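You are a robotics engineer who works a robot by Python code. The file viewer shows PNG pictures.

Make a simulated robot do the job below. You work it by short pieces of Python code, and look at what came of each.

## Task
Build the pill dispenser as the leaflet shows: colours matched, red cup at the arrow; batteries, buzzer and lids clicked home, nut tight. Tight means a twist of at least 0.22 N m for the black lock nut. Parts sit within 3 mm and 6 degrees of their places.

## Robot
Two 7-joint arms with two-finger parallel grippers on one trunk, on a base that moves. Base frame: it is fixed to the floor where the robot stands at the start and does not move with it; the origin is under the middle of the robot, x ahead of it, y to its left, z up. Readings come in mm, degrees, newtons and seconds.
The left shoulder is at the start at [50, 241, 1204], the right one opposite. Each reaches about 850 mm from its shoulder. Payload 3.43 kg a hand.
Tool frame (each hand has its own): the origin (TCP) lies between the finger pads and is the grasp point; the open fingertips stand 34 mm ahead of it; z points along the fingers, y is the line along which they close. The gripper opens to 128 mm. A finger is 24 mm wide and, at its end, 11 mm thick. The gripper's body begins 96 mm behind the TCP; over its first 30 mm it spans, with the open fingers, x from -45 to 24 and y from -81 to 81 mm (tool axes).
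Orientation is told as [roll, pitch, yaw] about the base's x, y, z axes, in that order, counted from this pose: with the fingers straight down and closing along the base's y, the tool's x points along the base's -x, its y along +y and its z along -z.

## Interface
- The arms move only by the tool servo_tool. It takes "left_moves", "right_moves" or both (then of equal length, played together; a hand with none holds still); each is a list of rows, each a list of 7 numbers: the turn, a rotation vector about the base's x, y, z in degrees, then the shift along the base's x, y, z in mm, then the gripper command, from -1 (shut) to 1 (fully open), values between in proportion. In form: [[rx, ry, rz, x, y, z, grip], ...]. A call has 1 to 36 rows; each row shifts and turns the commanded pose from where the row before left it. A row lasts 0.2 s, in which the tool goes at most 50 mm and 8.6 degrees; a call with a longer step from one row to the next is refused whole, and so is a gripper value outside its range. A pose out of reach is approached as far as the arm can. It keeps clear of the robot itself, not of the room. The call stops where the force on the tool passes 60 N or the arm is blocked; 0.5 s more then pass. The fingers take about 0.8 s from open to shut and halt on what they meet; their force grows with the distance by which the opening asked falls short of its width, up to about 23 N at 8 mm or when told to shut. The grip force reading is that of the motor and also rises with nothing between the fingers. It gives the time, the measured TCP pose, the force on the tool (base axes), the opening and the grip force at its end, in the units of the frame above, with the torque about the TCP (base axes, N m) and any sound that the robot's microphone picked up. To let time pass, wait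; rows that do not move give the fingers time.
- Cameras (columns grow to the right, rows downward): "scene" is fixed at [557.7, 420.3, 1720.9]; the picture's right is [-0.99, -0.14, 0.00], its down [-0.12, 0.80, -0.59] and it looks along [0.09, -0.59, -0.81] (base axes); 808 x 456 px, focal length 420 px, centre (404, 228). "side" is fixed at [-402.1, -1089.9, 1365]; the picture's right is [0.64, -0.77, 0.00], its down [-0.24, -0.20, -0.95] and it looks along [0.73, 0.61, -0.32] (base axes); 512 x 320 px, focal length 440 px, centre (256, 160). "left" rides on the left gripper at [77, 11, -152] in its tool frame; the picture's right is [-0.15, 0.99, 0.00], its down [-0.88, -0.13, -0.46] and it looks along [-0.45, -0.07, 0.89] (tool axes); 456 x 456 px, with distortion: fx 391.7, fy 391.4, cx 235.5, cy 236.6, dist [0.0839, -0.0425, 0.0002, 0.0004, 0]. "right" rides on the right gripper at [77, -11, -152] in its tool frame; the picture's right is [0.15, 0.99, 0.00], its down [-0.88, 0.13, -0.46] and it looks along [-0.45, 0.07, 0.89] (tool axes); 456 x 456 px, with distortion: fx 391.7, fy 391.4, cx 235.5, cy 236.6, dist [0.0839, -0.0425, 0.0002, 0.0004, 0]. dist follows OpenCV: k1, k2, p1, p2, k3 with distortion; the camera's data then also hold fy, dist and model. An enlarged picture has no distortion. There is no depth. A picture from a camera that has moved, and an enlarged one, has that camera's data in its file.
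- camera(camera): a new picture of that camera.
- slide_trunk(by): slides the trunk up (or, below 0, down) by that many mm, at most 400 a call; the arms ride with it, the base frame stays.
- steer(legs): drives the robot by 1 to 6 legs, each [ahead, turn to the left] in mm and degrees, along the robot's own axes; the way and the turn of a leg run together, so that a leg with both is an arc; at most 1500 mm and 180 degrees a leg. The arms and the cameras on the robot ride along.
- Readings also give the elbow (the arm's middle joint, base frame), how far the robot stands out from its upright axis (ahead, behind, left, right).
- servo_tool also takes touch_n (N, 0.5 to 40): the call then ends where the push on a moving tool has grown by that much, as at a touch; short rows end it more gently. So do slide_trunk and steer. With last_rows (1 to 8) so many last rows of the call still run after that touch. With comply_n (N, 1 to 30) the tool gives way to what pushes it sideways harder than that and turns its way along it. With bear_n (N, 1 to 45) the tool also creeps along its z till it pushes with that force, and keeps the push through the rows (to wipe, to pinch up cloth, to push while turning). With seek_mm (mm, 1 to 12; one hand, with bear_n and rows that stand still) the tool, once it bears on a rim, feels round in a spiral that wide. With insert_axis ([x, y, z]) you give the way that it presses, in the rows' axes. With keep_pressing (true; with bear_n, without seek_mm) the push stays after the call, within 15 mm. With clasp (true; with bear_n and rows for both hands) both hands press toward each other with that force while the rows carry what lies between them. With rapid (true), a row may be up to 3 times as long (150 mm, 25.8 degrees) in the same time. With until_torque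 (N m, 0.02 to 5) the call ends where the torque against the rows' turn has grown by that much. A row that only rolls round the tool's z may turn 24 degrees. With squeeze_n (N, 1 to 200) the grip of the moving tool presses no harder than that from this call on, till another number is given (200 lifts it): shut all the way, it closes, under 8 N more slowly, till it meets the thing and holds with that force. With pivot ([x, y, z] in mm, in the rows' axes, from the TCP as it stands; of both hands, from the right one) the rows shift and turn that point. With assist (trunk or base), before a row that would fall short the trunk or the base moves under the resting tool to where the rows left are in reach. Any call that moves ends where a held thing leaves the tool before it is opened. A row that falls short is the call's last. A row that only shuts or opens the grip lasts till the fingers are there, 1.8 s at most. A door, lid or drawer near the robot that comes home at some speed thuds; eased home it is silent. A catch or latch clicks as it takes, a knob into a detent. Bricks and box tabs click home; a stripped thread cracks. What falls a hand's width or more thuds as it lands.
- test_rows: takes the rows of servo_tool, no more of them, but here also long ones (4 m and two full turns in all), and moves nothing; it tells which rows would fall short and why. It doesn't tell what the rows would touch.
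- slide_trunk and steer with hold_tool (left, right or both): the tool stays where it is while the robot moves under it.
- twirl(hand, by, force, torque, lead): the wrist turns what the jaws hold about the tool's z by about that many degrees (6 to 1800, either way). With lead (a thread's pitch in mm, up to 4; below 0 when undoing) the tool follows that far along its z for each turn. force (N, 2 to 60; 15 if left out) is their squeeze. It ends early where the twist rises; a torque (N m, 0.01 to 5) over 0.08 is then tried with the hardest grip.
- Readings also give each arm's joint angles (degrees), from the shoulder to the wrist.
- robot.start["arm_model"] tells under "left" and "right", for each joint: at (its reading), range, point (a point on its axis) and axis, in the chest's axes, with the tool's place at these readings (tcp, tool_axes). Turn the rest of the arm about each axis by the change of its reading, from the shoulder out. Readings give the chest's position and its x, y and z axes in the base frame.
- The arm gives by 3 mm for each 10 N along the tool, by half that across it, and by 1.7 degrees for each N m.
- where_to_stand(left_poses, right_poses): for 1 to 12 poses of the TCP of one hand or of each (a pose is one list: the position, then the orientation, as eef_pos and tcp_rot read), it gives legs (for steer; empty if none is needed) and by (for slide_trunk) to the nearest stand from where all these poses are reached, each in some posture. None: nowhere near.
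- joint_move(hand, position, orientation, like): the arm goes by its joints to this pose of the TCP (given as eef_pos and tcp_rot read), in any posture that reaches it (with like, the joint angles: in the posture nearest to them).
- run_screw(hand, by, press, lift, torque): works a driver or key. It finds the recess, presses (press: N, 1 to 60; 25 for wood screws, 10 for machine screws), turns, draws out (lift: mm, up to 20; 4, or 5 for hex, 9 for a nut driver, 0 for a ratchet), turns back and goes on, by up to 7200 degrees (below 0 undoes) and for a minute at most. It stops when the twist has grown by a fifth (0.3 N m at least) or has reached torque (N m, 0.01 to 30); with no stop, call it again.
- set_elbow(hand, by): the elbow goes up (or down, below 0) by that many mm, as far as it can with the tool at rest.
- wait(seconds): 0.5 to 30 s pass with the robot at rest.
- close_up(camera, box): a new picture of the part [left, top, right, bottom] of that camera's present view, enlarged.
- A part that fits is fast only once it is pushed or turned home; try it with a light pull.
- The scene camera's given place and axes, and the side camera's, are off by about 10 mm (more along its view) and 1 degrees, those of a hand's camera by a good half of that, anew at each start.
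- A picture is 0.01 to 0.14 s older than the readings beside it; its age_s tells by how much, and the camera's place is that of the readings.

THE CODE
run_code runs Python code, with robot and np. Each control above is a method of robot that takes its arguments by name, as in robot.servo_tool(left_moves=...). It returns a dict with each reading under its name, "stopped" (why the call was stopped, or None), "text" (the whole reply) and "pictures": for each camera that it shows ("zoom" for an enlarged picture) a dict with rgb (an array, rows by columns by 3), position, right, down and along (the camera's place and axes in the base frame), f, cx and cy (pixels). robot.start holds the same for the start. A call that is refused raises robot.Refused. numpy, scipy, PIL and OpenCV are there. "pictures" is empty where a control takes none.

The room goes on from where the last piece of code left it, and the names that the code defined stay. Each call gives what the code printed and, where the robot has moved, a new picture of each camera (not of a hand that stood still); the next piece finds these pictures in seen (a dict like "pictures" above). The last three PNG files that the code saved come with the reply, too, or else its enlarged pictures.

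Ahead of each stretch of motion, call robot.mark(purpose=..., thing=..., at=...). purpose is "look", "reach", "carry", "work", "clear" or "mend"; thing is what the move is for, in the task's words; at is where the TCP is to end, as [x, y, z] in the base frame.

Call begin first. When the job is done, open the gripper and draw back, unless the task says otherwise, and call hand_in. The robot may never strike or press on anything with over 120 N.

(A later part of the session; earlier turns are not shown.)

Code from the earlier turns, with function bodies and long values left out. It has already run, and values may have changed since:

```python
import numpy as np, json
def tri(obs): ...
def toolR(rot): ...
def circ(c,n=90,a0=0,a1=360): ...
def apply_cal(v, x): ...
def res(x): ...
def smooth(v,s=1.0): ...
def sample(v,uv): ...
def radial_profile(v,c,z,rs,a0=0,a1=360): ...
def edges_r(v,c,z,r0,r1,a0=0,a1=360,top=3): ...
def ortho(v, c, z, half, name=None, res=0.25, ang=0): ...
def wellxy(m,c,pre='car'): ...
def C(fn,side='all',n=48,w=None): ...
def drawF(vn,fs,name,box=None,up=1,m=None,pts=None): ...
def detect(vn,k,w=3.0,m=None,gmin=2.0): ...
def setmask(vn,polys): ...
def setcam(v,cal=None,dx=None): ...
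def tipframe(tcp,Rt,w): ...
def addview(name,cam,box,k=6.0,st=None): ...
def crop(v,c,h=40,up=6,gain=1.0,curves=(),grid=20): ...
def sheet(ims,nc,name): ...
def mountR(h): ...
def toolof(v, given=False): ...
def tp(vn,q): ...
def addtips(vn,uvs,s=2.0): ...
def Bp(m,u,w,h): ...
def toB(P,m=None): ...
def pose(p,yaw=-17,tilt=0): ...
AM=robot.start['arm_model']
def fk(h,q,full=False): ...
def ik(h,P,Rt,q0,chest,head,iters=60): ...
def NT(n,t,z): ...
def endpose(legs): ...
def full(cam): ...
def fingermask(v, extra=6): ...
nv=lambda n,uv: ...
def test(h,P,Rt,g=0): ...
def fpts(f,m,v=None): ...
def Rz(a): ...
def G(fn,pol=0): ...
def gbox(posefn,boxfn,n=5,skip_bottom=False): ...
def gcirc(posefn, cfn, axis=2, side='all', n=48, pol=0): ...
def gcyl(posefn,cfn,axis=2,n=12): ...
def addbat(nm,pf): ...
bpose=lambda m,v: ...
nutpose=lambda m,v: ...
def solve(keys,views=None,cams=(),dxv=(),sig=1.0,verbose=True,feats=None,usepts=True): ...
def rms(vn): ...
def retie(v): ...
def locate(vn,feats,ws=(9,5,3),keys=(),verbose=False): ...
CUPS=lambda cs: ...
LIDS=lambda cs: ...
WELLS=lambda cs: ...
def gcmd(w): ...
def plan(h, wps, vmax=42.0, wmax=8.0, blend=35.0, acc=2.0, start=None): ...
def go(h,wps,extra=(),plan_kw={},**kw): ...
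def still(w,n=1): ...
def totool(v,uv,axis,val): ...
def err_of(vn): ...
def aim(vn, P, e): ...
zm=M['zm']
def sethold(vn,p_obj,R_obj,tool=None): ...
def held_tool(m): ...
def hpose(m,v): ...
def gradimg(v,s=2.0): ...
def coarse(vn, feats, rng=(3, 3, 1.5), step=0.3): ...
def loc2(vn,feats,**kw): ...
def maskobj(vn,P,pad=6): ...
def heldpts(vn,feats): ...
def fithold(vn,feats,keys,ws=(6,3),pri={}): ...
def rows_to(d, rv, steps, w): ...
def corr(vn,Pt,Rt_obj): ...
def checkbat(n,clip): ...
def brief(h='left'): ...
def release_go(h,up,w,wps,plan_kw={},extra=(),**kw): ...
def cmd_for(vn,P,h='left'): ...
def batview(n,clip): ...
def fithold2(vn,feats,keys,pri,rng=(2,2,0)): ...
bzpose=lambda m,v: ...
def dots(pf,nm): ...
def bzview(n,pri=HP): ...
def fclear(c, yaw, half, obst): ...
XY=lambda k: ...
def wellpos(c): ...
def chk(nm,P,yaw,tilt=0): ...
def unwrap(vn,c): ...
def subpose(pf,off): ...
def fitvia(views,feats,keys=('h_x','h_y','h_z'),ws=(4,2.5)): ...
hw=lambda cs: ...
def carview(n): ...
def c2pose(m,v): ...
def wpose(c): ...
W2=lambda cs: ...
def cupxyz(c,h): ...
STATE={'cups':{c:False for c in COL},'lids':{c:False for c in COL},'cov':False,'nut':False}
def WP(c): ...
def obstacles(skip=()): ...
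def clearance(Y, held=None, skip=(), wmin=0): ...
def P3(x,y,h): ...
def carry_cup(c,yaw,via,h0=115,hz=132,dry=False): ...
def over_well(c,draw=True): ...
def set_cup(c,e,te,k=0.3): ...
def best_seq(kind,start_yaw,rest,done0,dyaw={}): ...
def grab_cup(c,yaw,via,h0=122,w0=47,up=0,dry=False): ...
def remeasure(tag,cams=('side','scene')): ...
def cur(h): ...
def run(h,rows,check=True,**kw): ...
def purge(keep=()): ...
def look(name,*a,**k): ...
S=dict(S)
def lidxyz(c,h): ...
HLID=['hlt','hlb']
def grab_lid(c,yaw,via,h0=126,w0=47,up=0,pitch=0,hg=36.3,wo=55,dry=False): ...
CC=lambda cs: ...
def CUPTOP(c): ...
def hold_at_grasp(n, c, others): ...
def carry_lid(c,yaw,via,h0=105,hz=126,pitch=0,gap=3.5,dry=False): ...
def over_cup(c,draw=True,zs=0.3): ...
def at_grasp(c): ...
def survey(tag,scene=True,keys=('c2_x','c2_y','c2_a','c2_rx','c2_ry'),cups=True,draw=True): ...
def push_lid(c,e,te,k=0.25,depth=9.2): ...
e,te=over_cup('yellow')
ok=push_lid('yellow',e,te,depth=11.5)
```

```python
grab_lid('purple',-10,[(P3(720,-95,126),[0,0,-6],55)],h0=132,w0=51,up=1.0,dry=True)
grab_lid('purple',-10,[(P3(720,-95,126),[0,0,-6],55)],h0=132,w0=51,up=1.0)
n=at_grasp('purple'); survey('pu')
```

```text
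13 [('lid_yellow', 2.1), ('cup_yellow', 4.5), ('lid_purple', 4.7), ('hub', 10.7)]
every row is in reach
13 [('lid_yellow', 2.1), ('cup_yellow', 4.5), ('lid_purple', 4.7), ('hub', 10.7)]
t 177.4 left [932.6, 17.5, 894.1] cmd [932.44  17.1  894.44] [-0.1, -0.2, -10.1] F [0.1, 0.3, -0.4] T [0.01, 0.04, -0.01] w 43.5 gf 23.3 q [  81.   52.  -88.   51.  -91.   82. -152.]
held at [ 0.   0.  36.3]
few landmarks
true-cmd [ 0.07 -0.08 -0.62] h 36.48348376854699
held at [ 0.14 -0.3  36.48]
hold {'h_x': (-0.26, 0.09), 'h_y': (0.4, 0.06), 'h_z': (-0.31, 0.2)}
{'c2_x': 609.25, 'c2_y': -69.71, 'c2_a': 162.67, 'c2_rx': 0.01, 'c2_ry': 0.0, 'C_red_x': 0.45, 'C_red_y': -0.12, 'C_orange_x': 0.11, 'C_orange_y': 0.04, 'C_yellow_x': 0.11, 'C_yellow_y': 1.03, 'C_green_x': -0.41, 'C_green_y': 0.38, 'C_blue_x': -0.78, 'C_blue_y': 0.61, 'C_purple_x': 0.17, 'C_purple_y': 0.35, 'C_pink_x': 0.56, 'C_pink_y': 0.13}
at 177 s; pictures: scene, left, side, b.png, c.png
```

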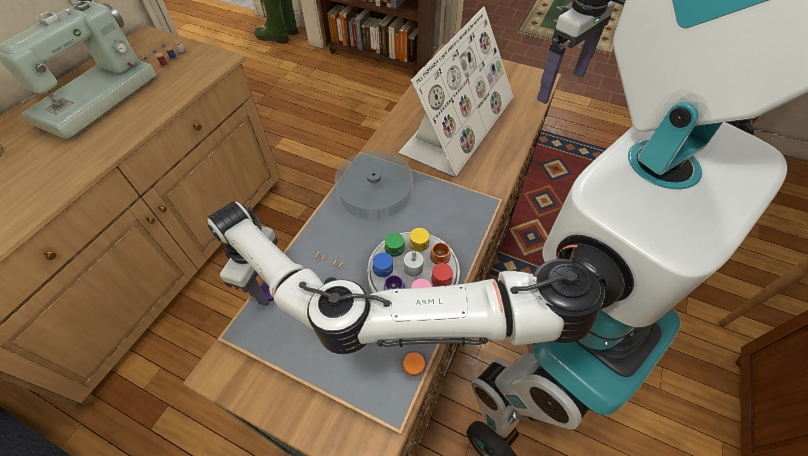

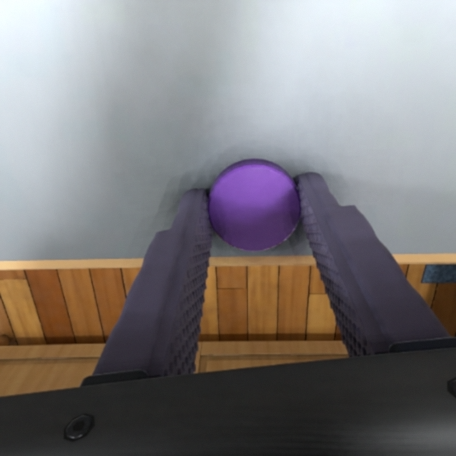

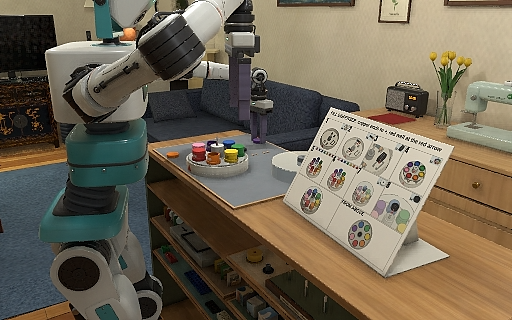

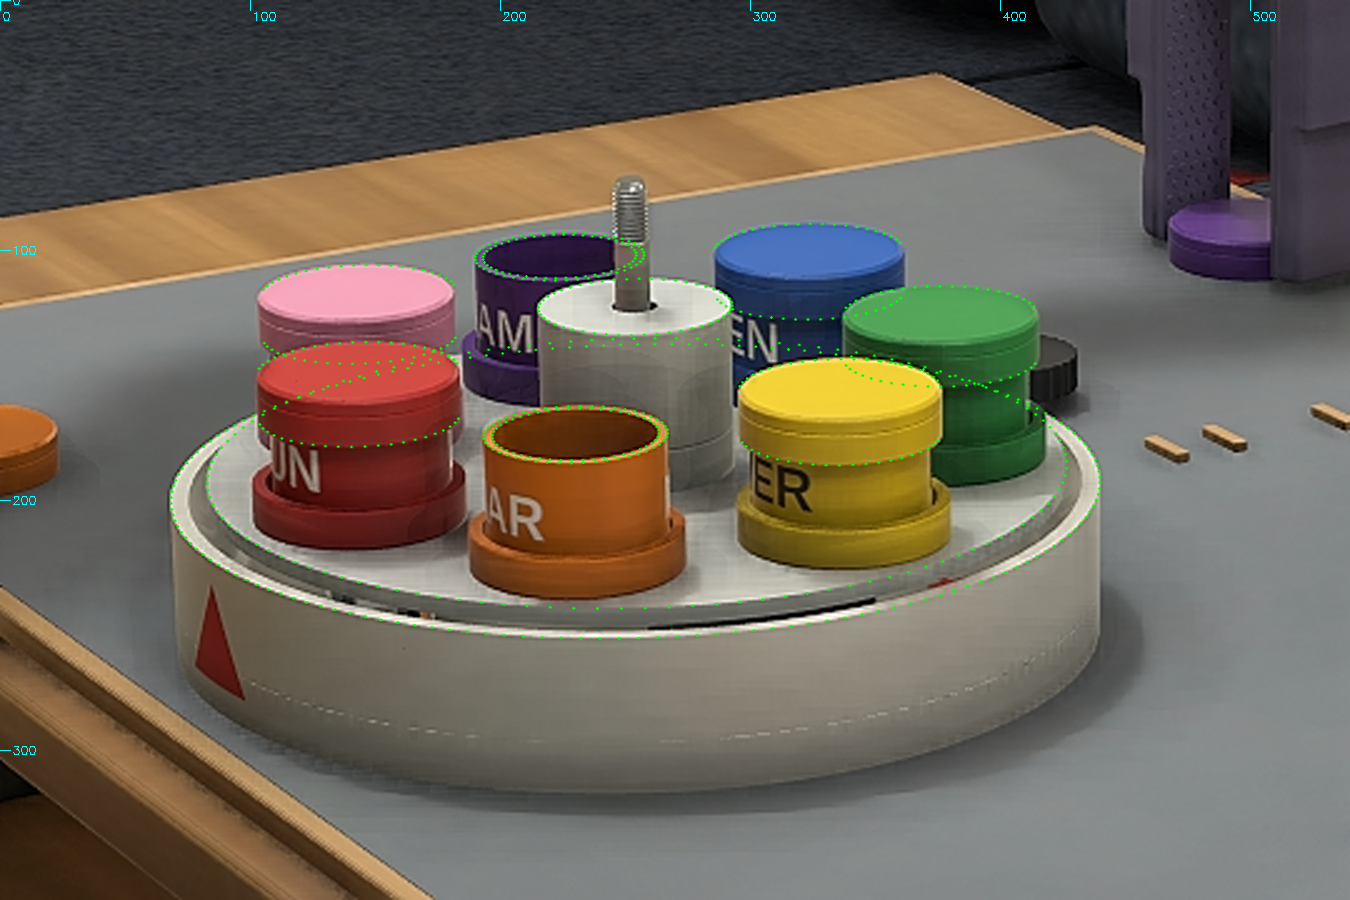

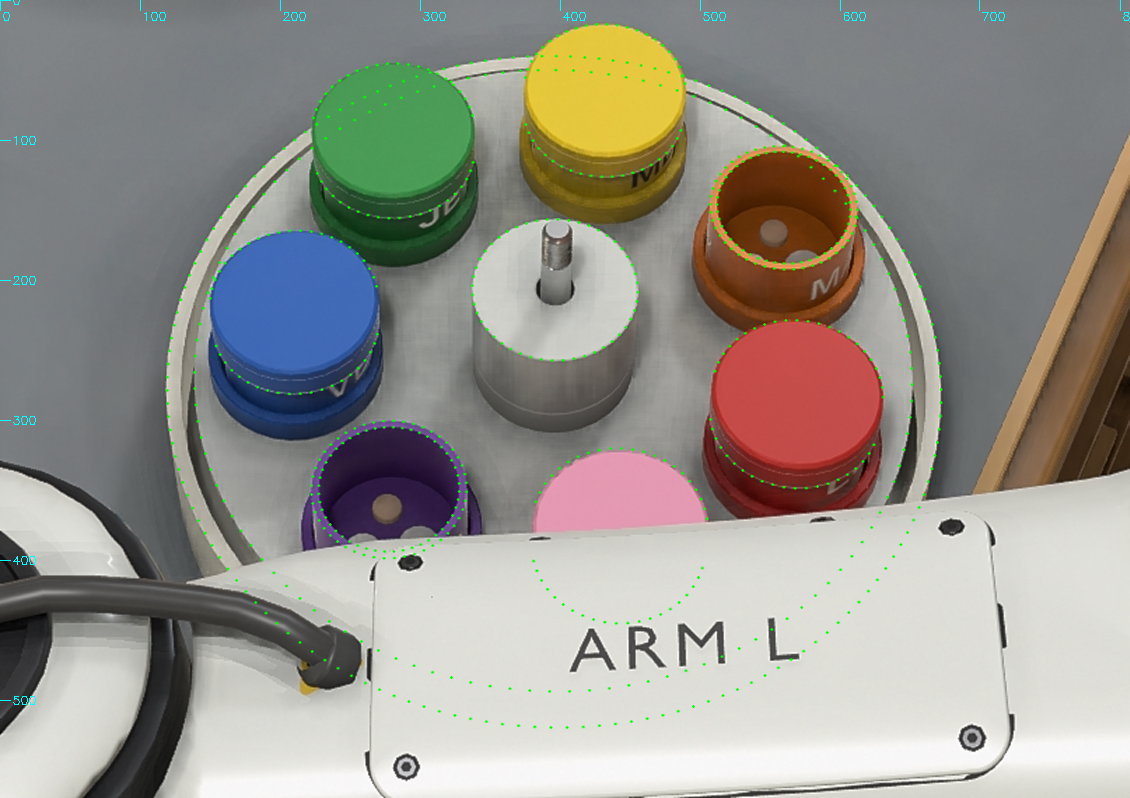

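```python
carry_lid('purple',-24,[(P3(720,5,126),[0,0,-20],0)],h0=90,hz=127,dry=True)
carry_lid('purple',-24,[(P3(720,5,126),[0,0,-20],0)],h0=90,hz=127)
e,te=over_cup('purple',zs=0.6)
```

```text
12 [('cup_purple', 6.2), ('hub', 15.2), ('lid_pink', 16.1), ('lid_blue', 16.7)]
every row is in reach
12 [('cup_purple', 6.2), ('hub', 15.2), ('lid_pink', 16.1), ('lid_blue', 16.7)]
t 180.4 left [643.5, -9.0, 966.0] cmd [644.46  -8.51 967.98] [-0.1, -0.1, -24.1] F [-0.6, 0.7, -0.4] T [0.06, -0.01, -0.03] w 43.5 gf 22.8 q [  87.   74.  -86.  129.  -90.   91. -110.]
l48 true-reading [-0.31  0.87  1.15] rot [-0.04 -0.13 -0.04]
hold {'h_x': (0.01, 0.1), 'h_y': (0.31, 0.05), 'h_z': (-0.72, 0.22)}
purple lid - rim [-1.44  0.7   3.89] lean [-0.    0.04] true-cmd [-1.27  0.38 -0.82]
at 180 s; pictures: scene, left, side, a.png, b.png
```

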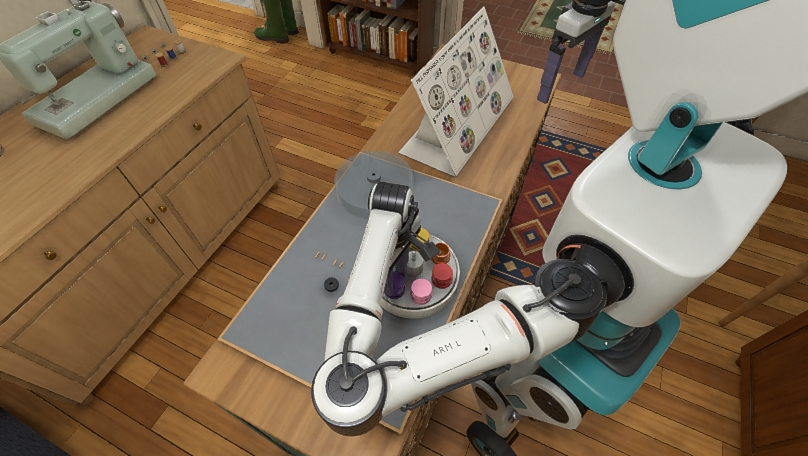

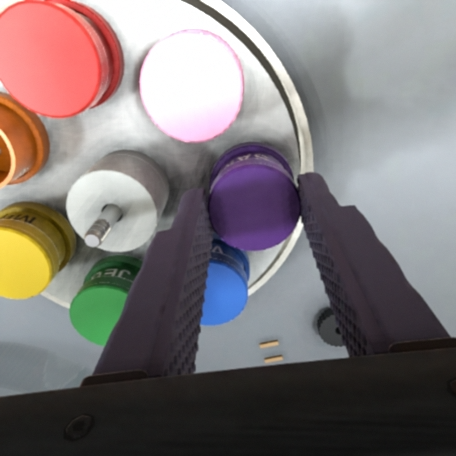

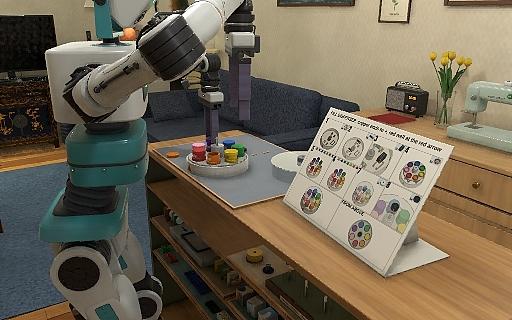

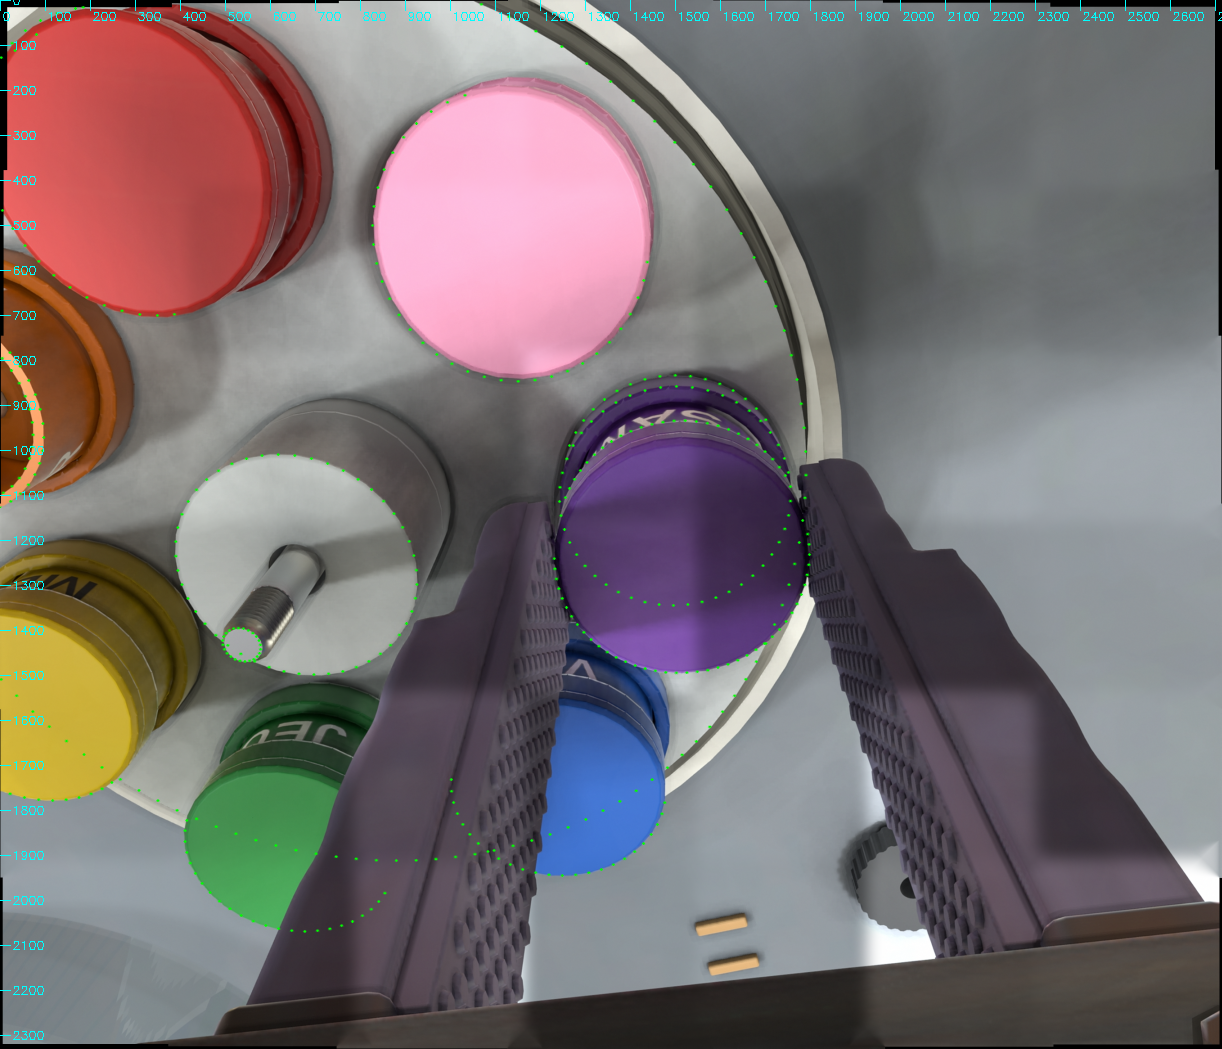

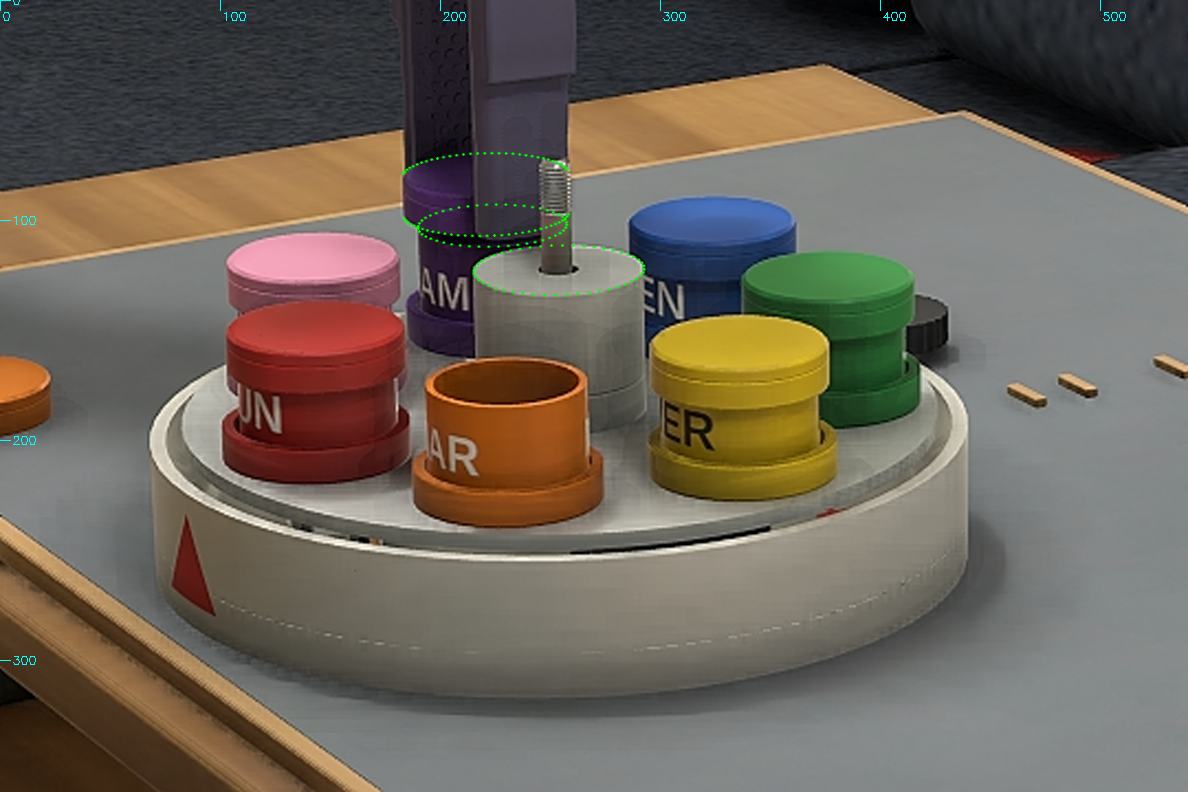

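```python
ok=push_lid('purple',e,te,depth=11.5); print(ok)
if ok: STATE['lids']['purple']=True
v=addview('sg2','side',[175,125,265,185]); drawF('sg2',['Lt_purple','Lb_purple','Hub'],'b.png',None,2.2)
```

```text
t 182.9 left [644.4, -9.0, 954.1] cmd [645.58  -9.01 952.59] [-0.2, -0.2, -24.1] F [0.6, 0.5, 5.8] T [-0.02, 0.02, -0.02] w 43.5 gf 23.3 q [  85.   74.  -87.  129.  -92.   89. -110.]
  >> heard: snap
True
at 183 s; pictures: scene, left, side, b.png
```

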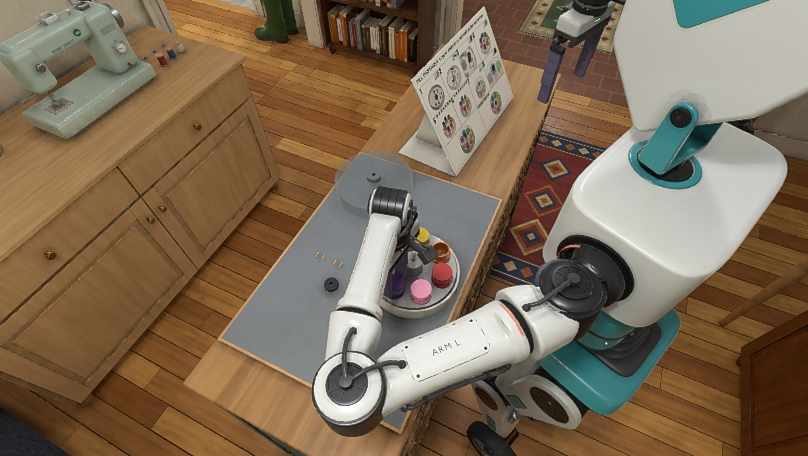

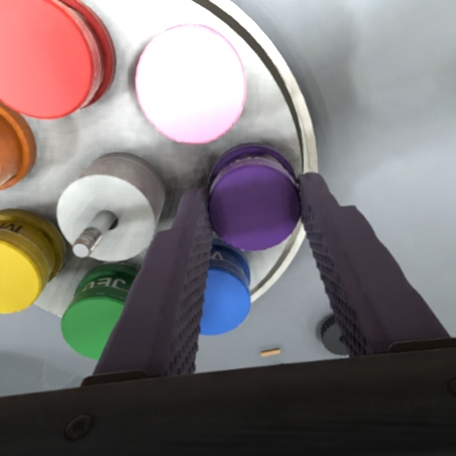

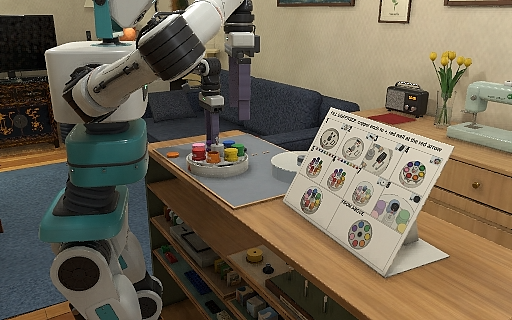

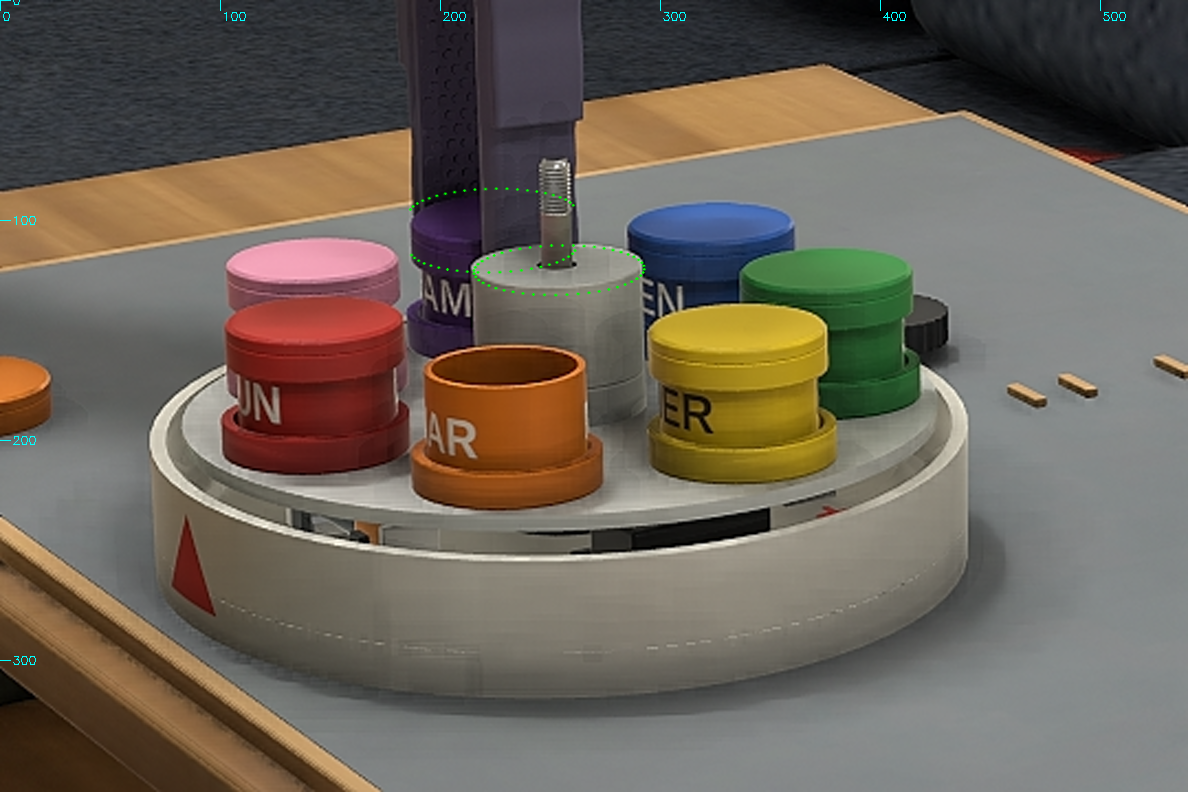

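```python
for yw,pt in [(-15,8),(-15,10),(-20,10),(-10,10),(-20,12),(-24,10)]:
    print(yw,pt); grab_lid('orange',yw,[(P3(628,70,122),[0,pt*0.6,(yw-24)/2],55)],h0=128,w0=51,up=3.5,pitch=pt,dry=True)
```

```text
-15 8
8 [('lid_purple', 2.5), ('lid_orange', 4.7), ('cup_purple', 4.9), ('hub', 11.7)]
every row is in reach
-15 10
8 [('lid_purple', 2.5), ('lid_orange', 4.7), ('cup_purple', 4.9), ('hub', 11.7)]
every row is in reach
-20 10
8 [('lid_purple', 2.5), ('lid_orange', 4.7), ('cup_purple', 4.9), ('hub', 11.7)]
every row is in reach
-10 10
8 [('lid_purple', 2.5), ('lid_orange', 4.7), ('cup_purple', 4.9), ('hub', 11.7)]
every row is in reach
-20 12
8 [('lid_purple', 2.5), ('lid_orange', 4.7), ('cup_purple', 4.9), ('hub', 11.7)]
every row is in reach
-24 10
8 [('lid_purple', 2.5), ('lid_orange', 4.7), ('cup_purple', 4.9), ('hub', 11.7)]
every row is in reach
at 183 s; pictures: scene, side
```

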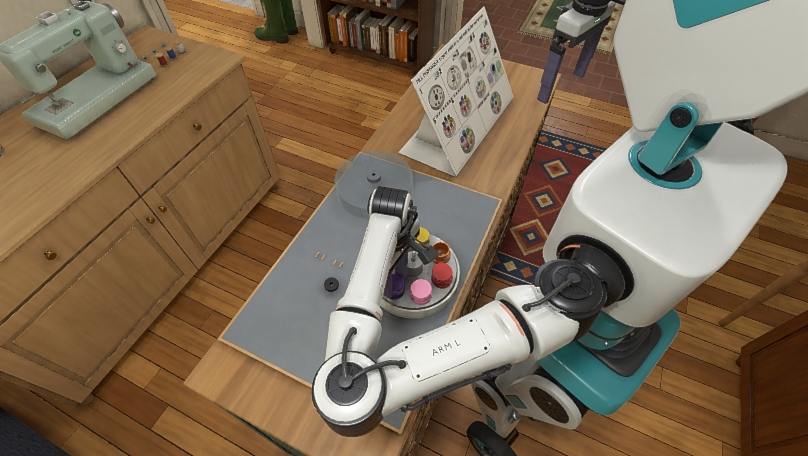

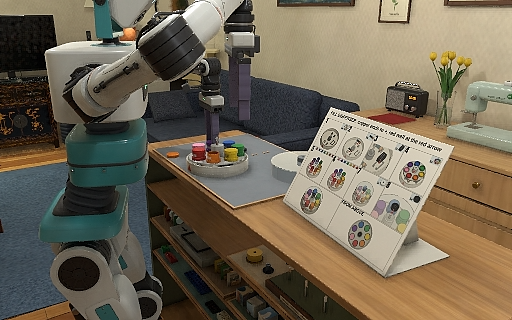

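```python
yw,pt=-18,10
R=toolR([0,pt,yw]); G=lidxyz('orange',36.3-34+12*np.sin(np.radians(pt)))-R[:,2]*34; print(G, G[2]-zm)
p,R0=cur('left')
r1,Y1=plan('left',[(P3(p[0],p[1],128),None,51),(P3(628,70,122),[0,6,-21],55),(G+[0,0,50],[0,pt,yw],55),(G,None,55)],blend=[16,40,24])
q=R.T@(lidxyz('orange',0)-G); R2=toolR([0,pt,-50]); T=CUPTOP('orange')+[0,0,3.5]-R2@q
r2,Y2=plan('left',[(P3(G[0]+3,G[1]-5,105),None,0),(P3(580,10,130),[0,pt,-32],0),(P3(T[0],T[1],128),[0,pt,-50],0),(T,None,0)],start=(G,R,0),blend=[25,40,10],vmax=38)
print(robot.test_rows(left_moves=r1+r2)['text'],len(r1),len(r2))
print(clearance(Y2,(22.4,q[2]),('lid_orange',),44))
for y in Y2:
    try: print(np.round(y[:6],0), ik('left',y[:3],toolR(y[3:6])))
    except Exception as ex: print(ex); break
```

```text
[587.21 135.92 895.21] 37.86724173441826
every row is in reach 8 11
[('cup_orange', 2.9), ('lid_yellow', 10.3), ('lid_pink', 11.0), ('shaft', 11.9)]
ik() missing 3 required positional arguments: 'q0', 'chest', and 'head'
at 183 s; pictures: scene, side
```

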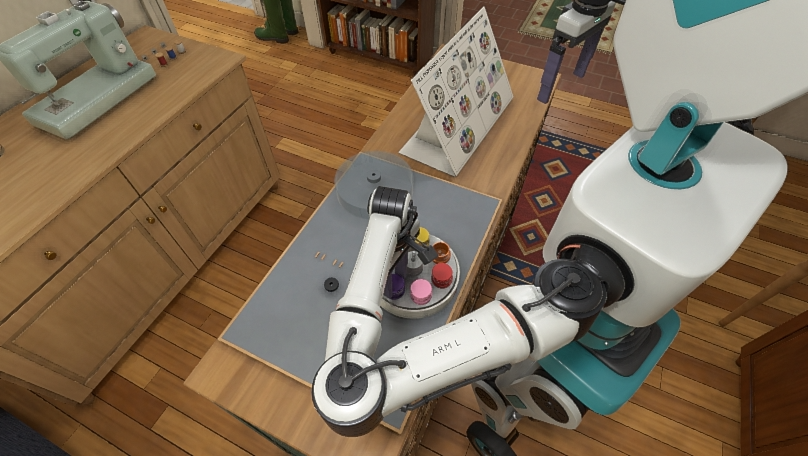

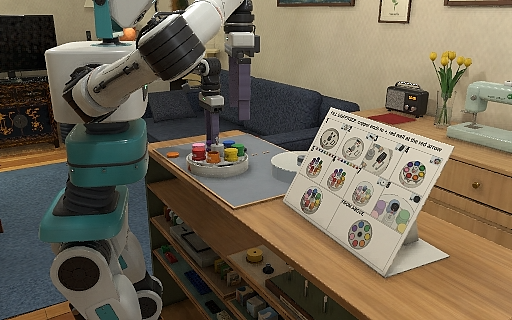

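```python
print([k for k in S.keys()])
qk=[k for k in S if 'left' in k and 'joint' in k]; print(qk)
q0=np.array(S['left_joints'] if 'left_joints' in S else S[qk[0]],float); print(q0, AM['left']['range'])
ch=np.array([188.2,-22.6,1203.8])
for y in list(Y1)+list(Y2):
    q0,er,el=ik('left',y[:3],toolR(y[3:6]),q0,ch,-39.1); print(np.round(y[:6],0),np.round(q0,0),round(er,1),np.round(el,0))
```

```text
['stopped', 'text', 'time_s', 'left_eef_pos', 'left_tcp_rot', 'left_wrist_force', 'left_torque', 'left_grip_width', 'left_finger_force', 'left_joint angles', 'left_elbow', 'right_eef_pos', 'right_tcp_rot', 'right_wrist_force', 'right_torque', 'right_grip_width', 'right_finger_force', 'right_joint angles', 'right_elbow', "left joints allow a turn about the tool's z of", 'trunk travel left (down, up)', 'robot x, y, heading', 'stands out', 'chest position', 'chest axes', 'heard', 'stops so far', 'pictures']
['left_joint angles', "left joints allow a turn about the tool's z of"]
[  85.4   73.8  -87.   128.7  -92.    89.4 -110.1] [[-66.0, 170.0], [-23.0, 147.0], [-147.0, 147.0], [2.0, 144.0], [-164.0, 164.0], [-115.0, 115.0], [-172.0, 172.0]]
[646.  -9. 953.   0.   0. -24.] [  85.   73.  -88.  128.  -93.   89. -110.] 0.1 [ 646.  292. 1195.]
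[646.  -9. 966.   0.   0. -24.] [  86.   73.  -86.  128.  -91.   91. -110.] 0.0 [ 646.  292. 1198.]
[643.   4. 984.   0.   1. -24.] [  88.   76.  -85.  129.  -87.   93. -111.] 0.0 [ 640.  302. 1203.]
[634.  42. 981.   0.   4. -22.] [  88.   83.  -85.  132.  -85.   94. -114.] 0.0 [ 616.  334. 1204.]
[621.  78. 973.   0.   6. -21.] [  87.   91.  -86.  134.  -84.   94. -118.] 0.0 [ 587.  364. 1204.]
[603. 110. 959.   0.   8. -19.] [  85.   98.  -88.  137.  -85.   92. -121.] 0.0 [ 556.  388. 1207.]
[588. 134. 934.   0.  10. -18.] [  82.  103.  -92.  139.  -88.   87. -124.] 0.0 [ 532.  403. 1211.]
[587. 136. 908.   0.  10. -18.] [  79.  103.  -96.  138.  -92.   83. -124.] 0.0 [ 536.  401. 1211.]
[587. 136. 895.   0.  10. -18.] [  78.  102.  -98.  137.  -95.   80. -123.] 0.0 [ 540.  399. 1211.]
[587. 136. 895.   0.  10. -18.] [  78.  102.  -98.  137.  -95.   80. -123.] 0.0 [ 540.  399. 1211.]
[588. 135. 907.   0.  10. -18.] [  79.  102.  -96.  138.  -93.   82. -124.] 0.0 [ 537.  400. 1211.]
[589. 133. 931.   0.  10. -18.] [  81.  103.  -92.  139.  -88.   87. -123.] 0.0 [ 534.  402. 1211.]
[589. 119. 962.   0.  10. -19.] [  85.  100.  -87.  139.  -83.   93. -121.] 0.0 [ 546.  395. 1208.]
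[586.  85. 972.   0.  10. -23.] [  86.   92.  -86.  139.  -81.   94. -117.] 0.0 [ 584.  367. 1204.]
[583.  50. 979.   0.  10. -27.] [  87.   83.  -85.  137.  -80.   96. -113.] 0.0 [ 618.  332. 1202.]
[580.  15. 985.   0.  10. -32.] [  88.   74.  -84.  134.  -79.   97. -111.] 0.0 [ 646.  292. 1201.]
[574. -20. 987.   0.  10. -36.] [  88.   65.  -84.  131.  -79.   97. -110.] 0.0 [ 667.  249. 1200.]
[567. -56. 986.   0.  10. -42.] [  88.   56.  -85.  127.  -79.   97. -111.] 0.0 [ 681.  205. 1199.]
[560. -91. 986.   0.  10. -47.] [  88.   48.  -85.  122.  -80.   98. -112.] 0.0 [ 688.  162. 1198.]
[ 555. -112.  981.    0.   10.  -50.] [  88.   43.  -86.  119.  -81.   97. -114.] 0.0 [ 690.  136. 1196.]
[ 555. -113.  969.    0.   10.  -50.] [  87.   43.  -87.  119.  -83.   96. -114.] 0.0 [ 689.  136. 1191.]
at 183 s; pictures: none, as the robot has not moved
```

```python
grab_lid('orange',-18,[(P3(628,70,122),[0,6,-21],55)],h0=128,w0=51,up=3.5,pitch=10,hg=36.0)
n=at_grasp('orange'); drawF(n,HLID+['bo','Plate'],'a.png',None,0.4); survey('or')
```

```text
8 [('lid_purple', 2.5), ('lid_orange', 4.7), ('cup_purple', 4.9), ('hub', 11.7)]
t 186.6 left [586.1, 137.2, 894.4] cmd [587.21 136.32 895.71] [-0.1, 10.0, -18.1] F [0.4, 0.1, 0.8] T [-0.01, 0.02, -0.01] w 44.2 gf 23.4 q [  77.  102.  -96.  138.  -93.   81. -124.]
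held at [-0.71  0.   38.02]
few landmarks
true-cmd [-0.44  0.11 -1.  ] h 37.36382880919814
held at [-1.24 -0.34 37.72]
hold {'h_x': (0.1, 0.08), 'h_y': (0.43, 0.05), 'h_z': (0.06, 0.17)}
{'c2_x': 609.03, 'c2_y': -69.99, 'c2_a': 162.78, 'c2_rx': -0.05, 'c2_ry': -0.01, 'C_red_x': 0.49, 'C_red_y': -0.08, 'C_orange_x': 0.14, 'C_orange_y': 0.09, 'C_yellow_x': 0.12, 'C_yellow_y': 1.16, 'C_green_x': -0.42, 'C_green_y': 0.37, 'C_blue_x': -0.79, 'C_blue_y': 0.39, 'C_purple_x': 0.1, 'C_purple_y': 0.07, 'C_pink_x': 0.24, 'C_pink_y': 0.48}
at 187 s; pictures: scene, left, side, a.png, b.png, c.png
```

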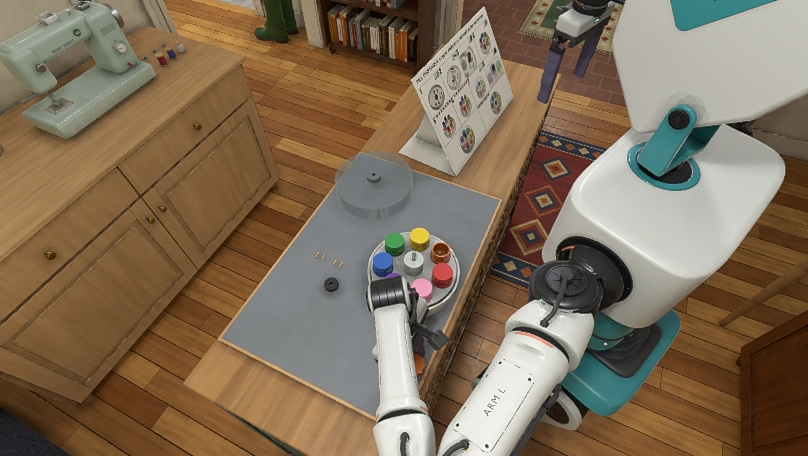

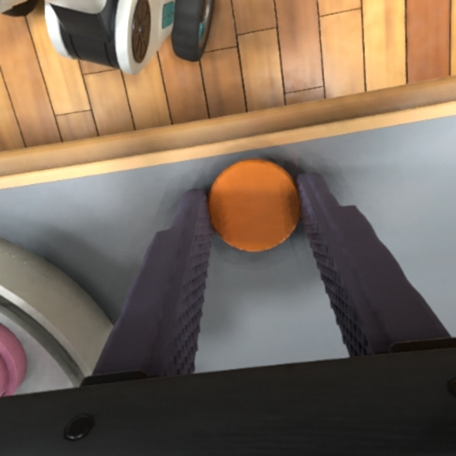

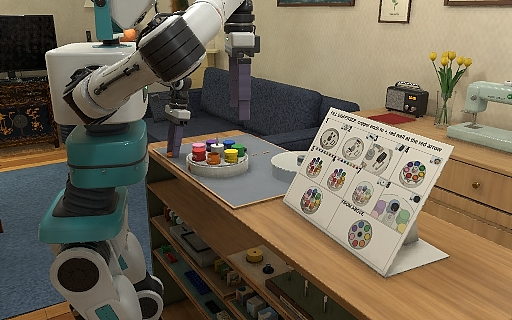

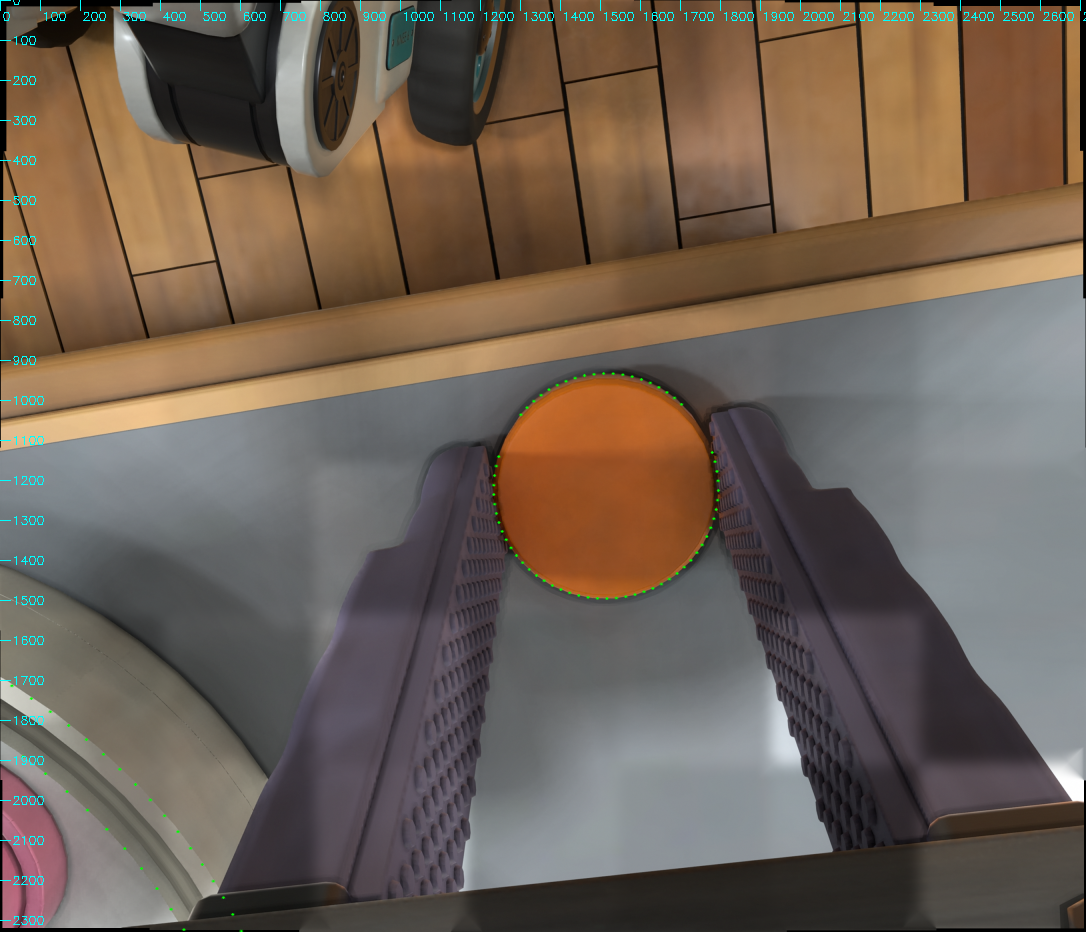

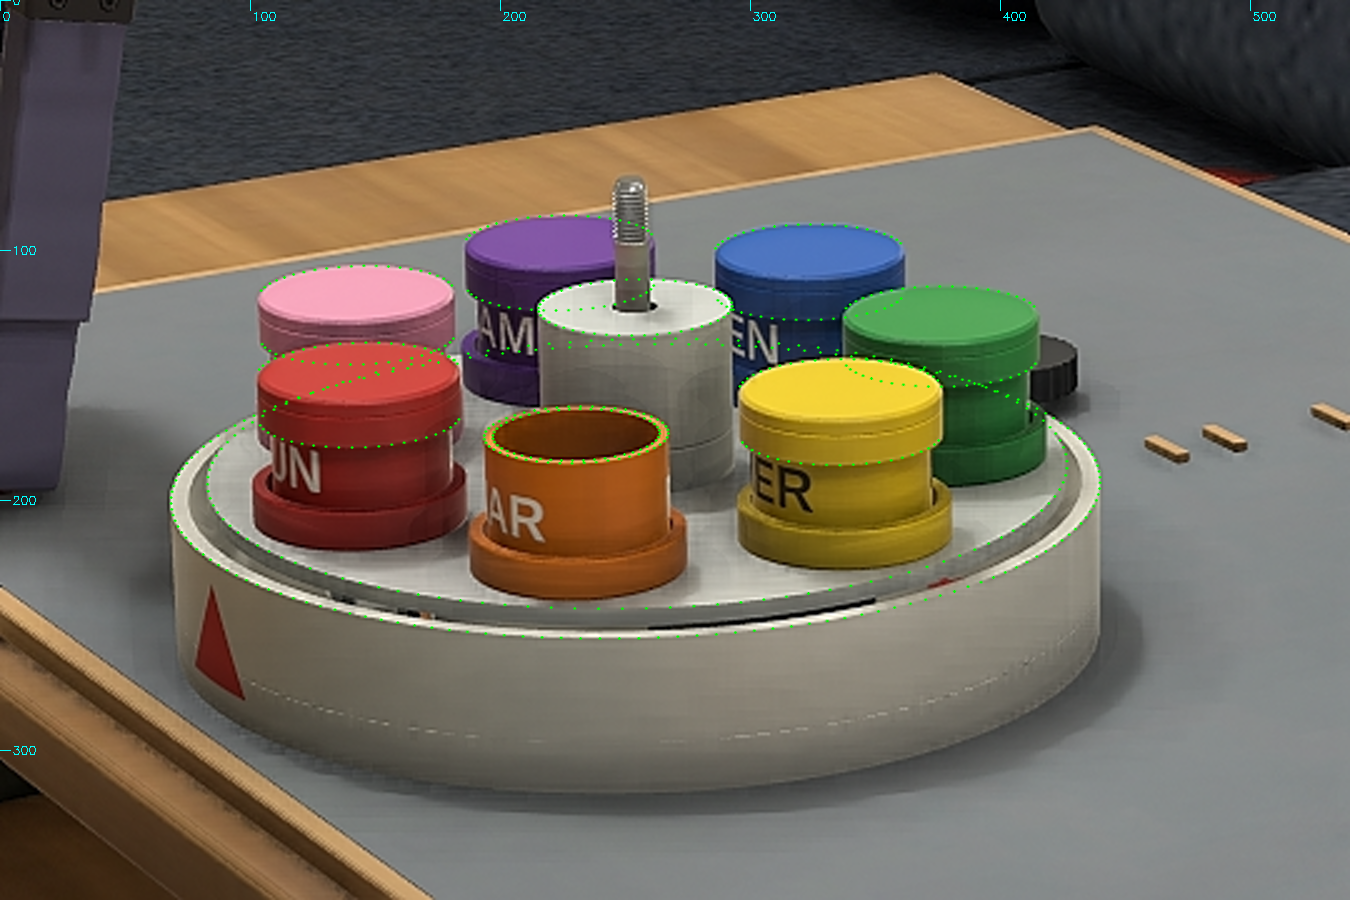

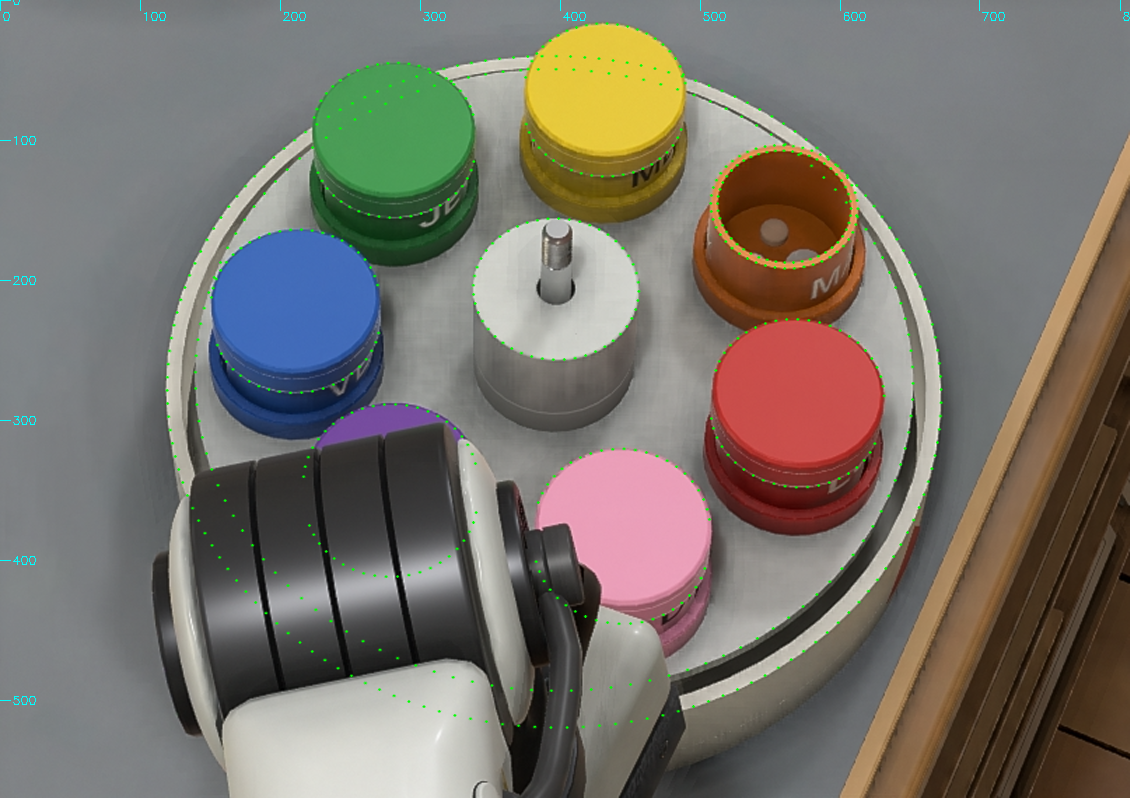

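```python
via=[(P3(570,5,131),[0,10,-34],0)]
carry_lid('orange',-52,via,h0=112,hz=129,pitch=10,dry=True)
carry_lid('orange',-52,via,h0=112,hz=129,pitch=10)
e,te=over_cup('orange',zs=0.5)
```

```text
11 [('cup_orange', 5.8), ('lid_yellow', 11.3), ('shaft', 14.0), ('lid_pink', 14.0)]
every row is in reach
11 [('cup_orange', 5.8), ('lid_yellow', 11.3), ('shaft', 14.0), ('lid_pink', 14.0)]
t 189.3 left [555.0, -112.9, 969.1] cmd [ 554.55 -113.2   969.23] [-0.1, 10.0, -52.0] F [-1.1, -1.3, 0.1] T [0.0, 0.04, 0.02] w 44.2 gf 22.5 q [  86.   43.  -85.  119.  -83.   98. -116.]
l50 true-reading [-0.4  -0.9  -0.17] rot [ 0.13 -0.02 -0.14]
hold {'h_x': (0.17, 0.08), 'h_y': (0.42, 0.05), 'h_z': (0.04, 0.19)}
orange lid - rim [-0.03 -0.1   4.04] lean [ 0.03 -0.11] true-cmd [ 0.05 -0.6  -0.3 ]
at 189 s; pictures: scene, left, side, a.png, b.png
```

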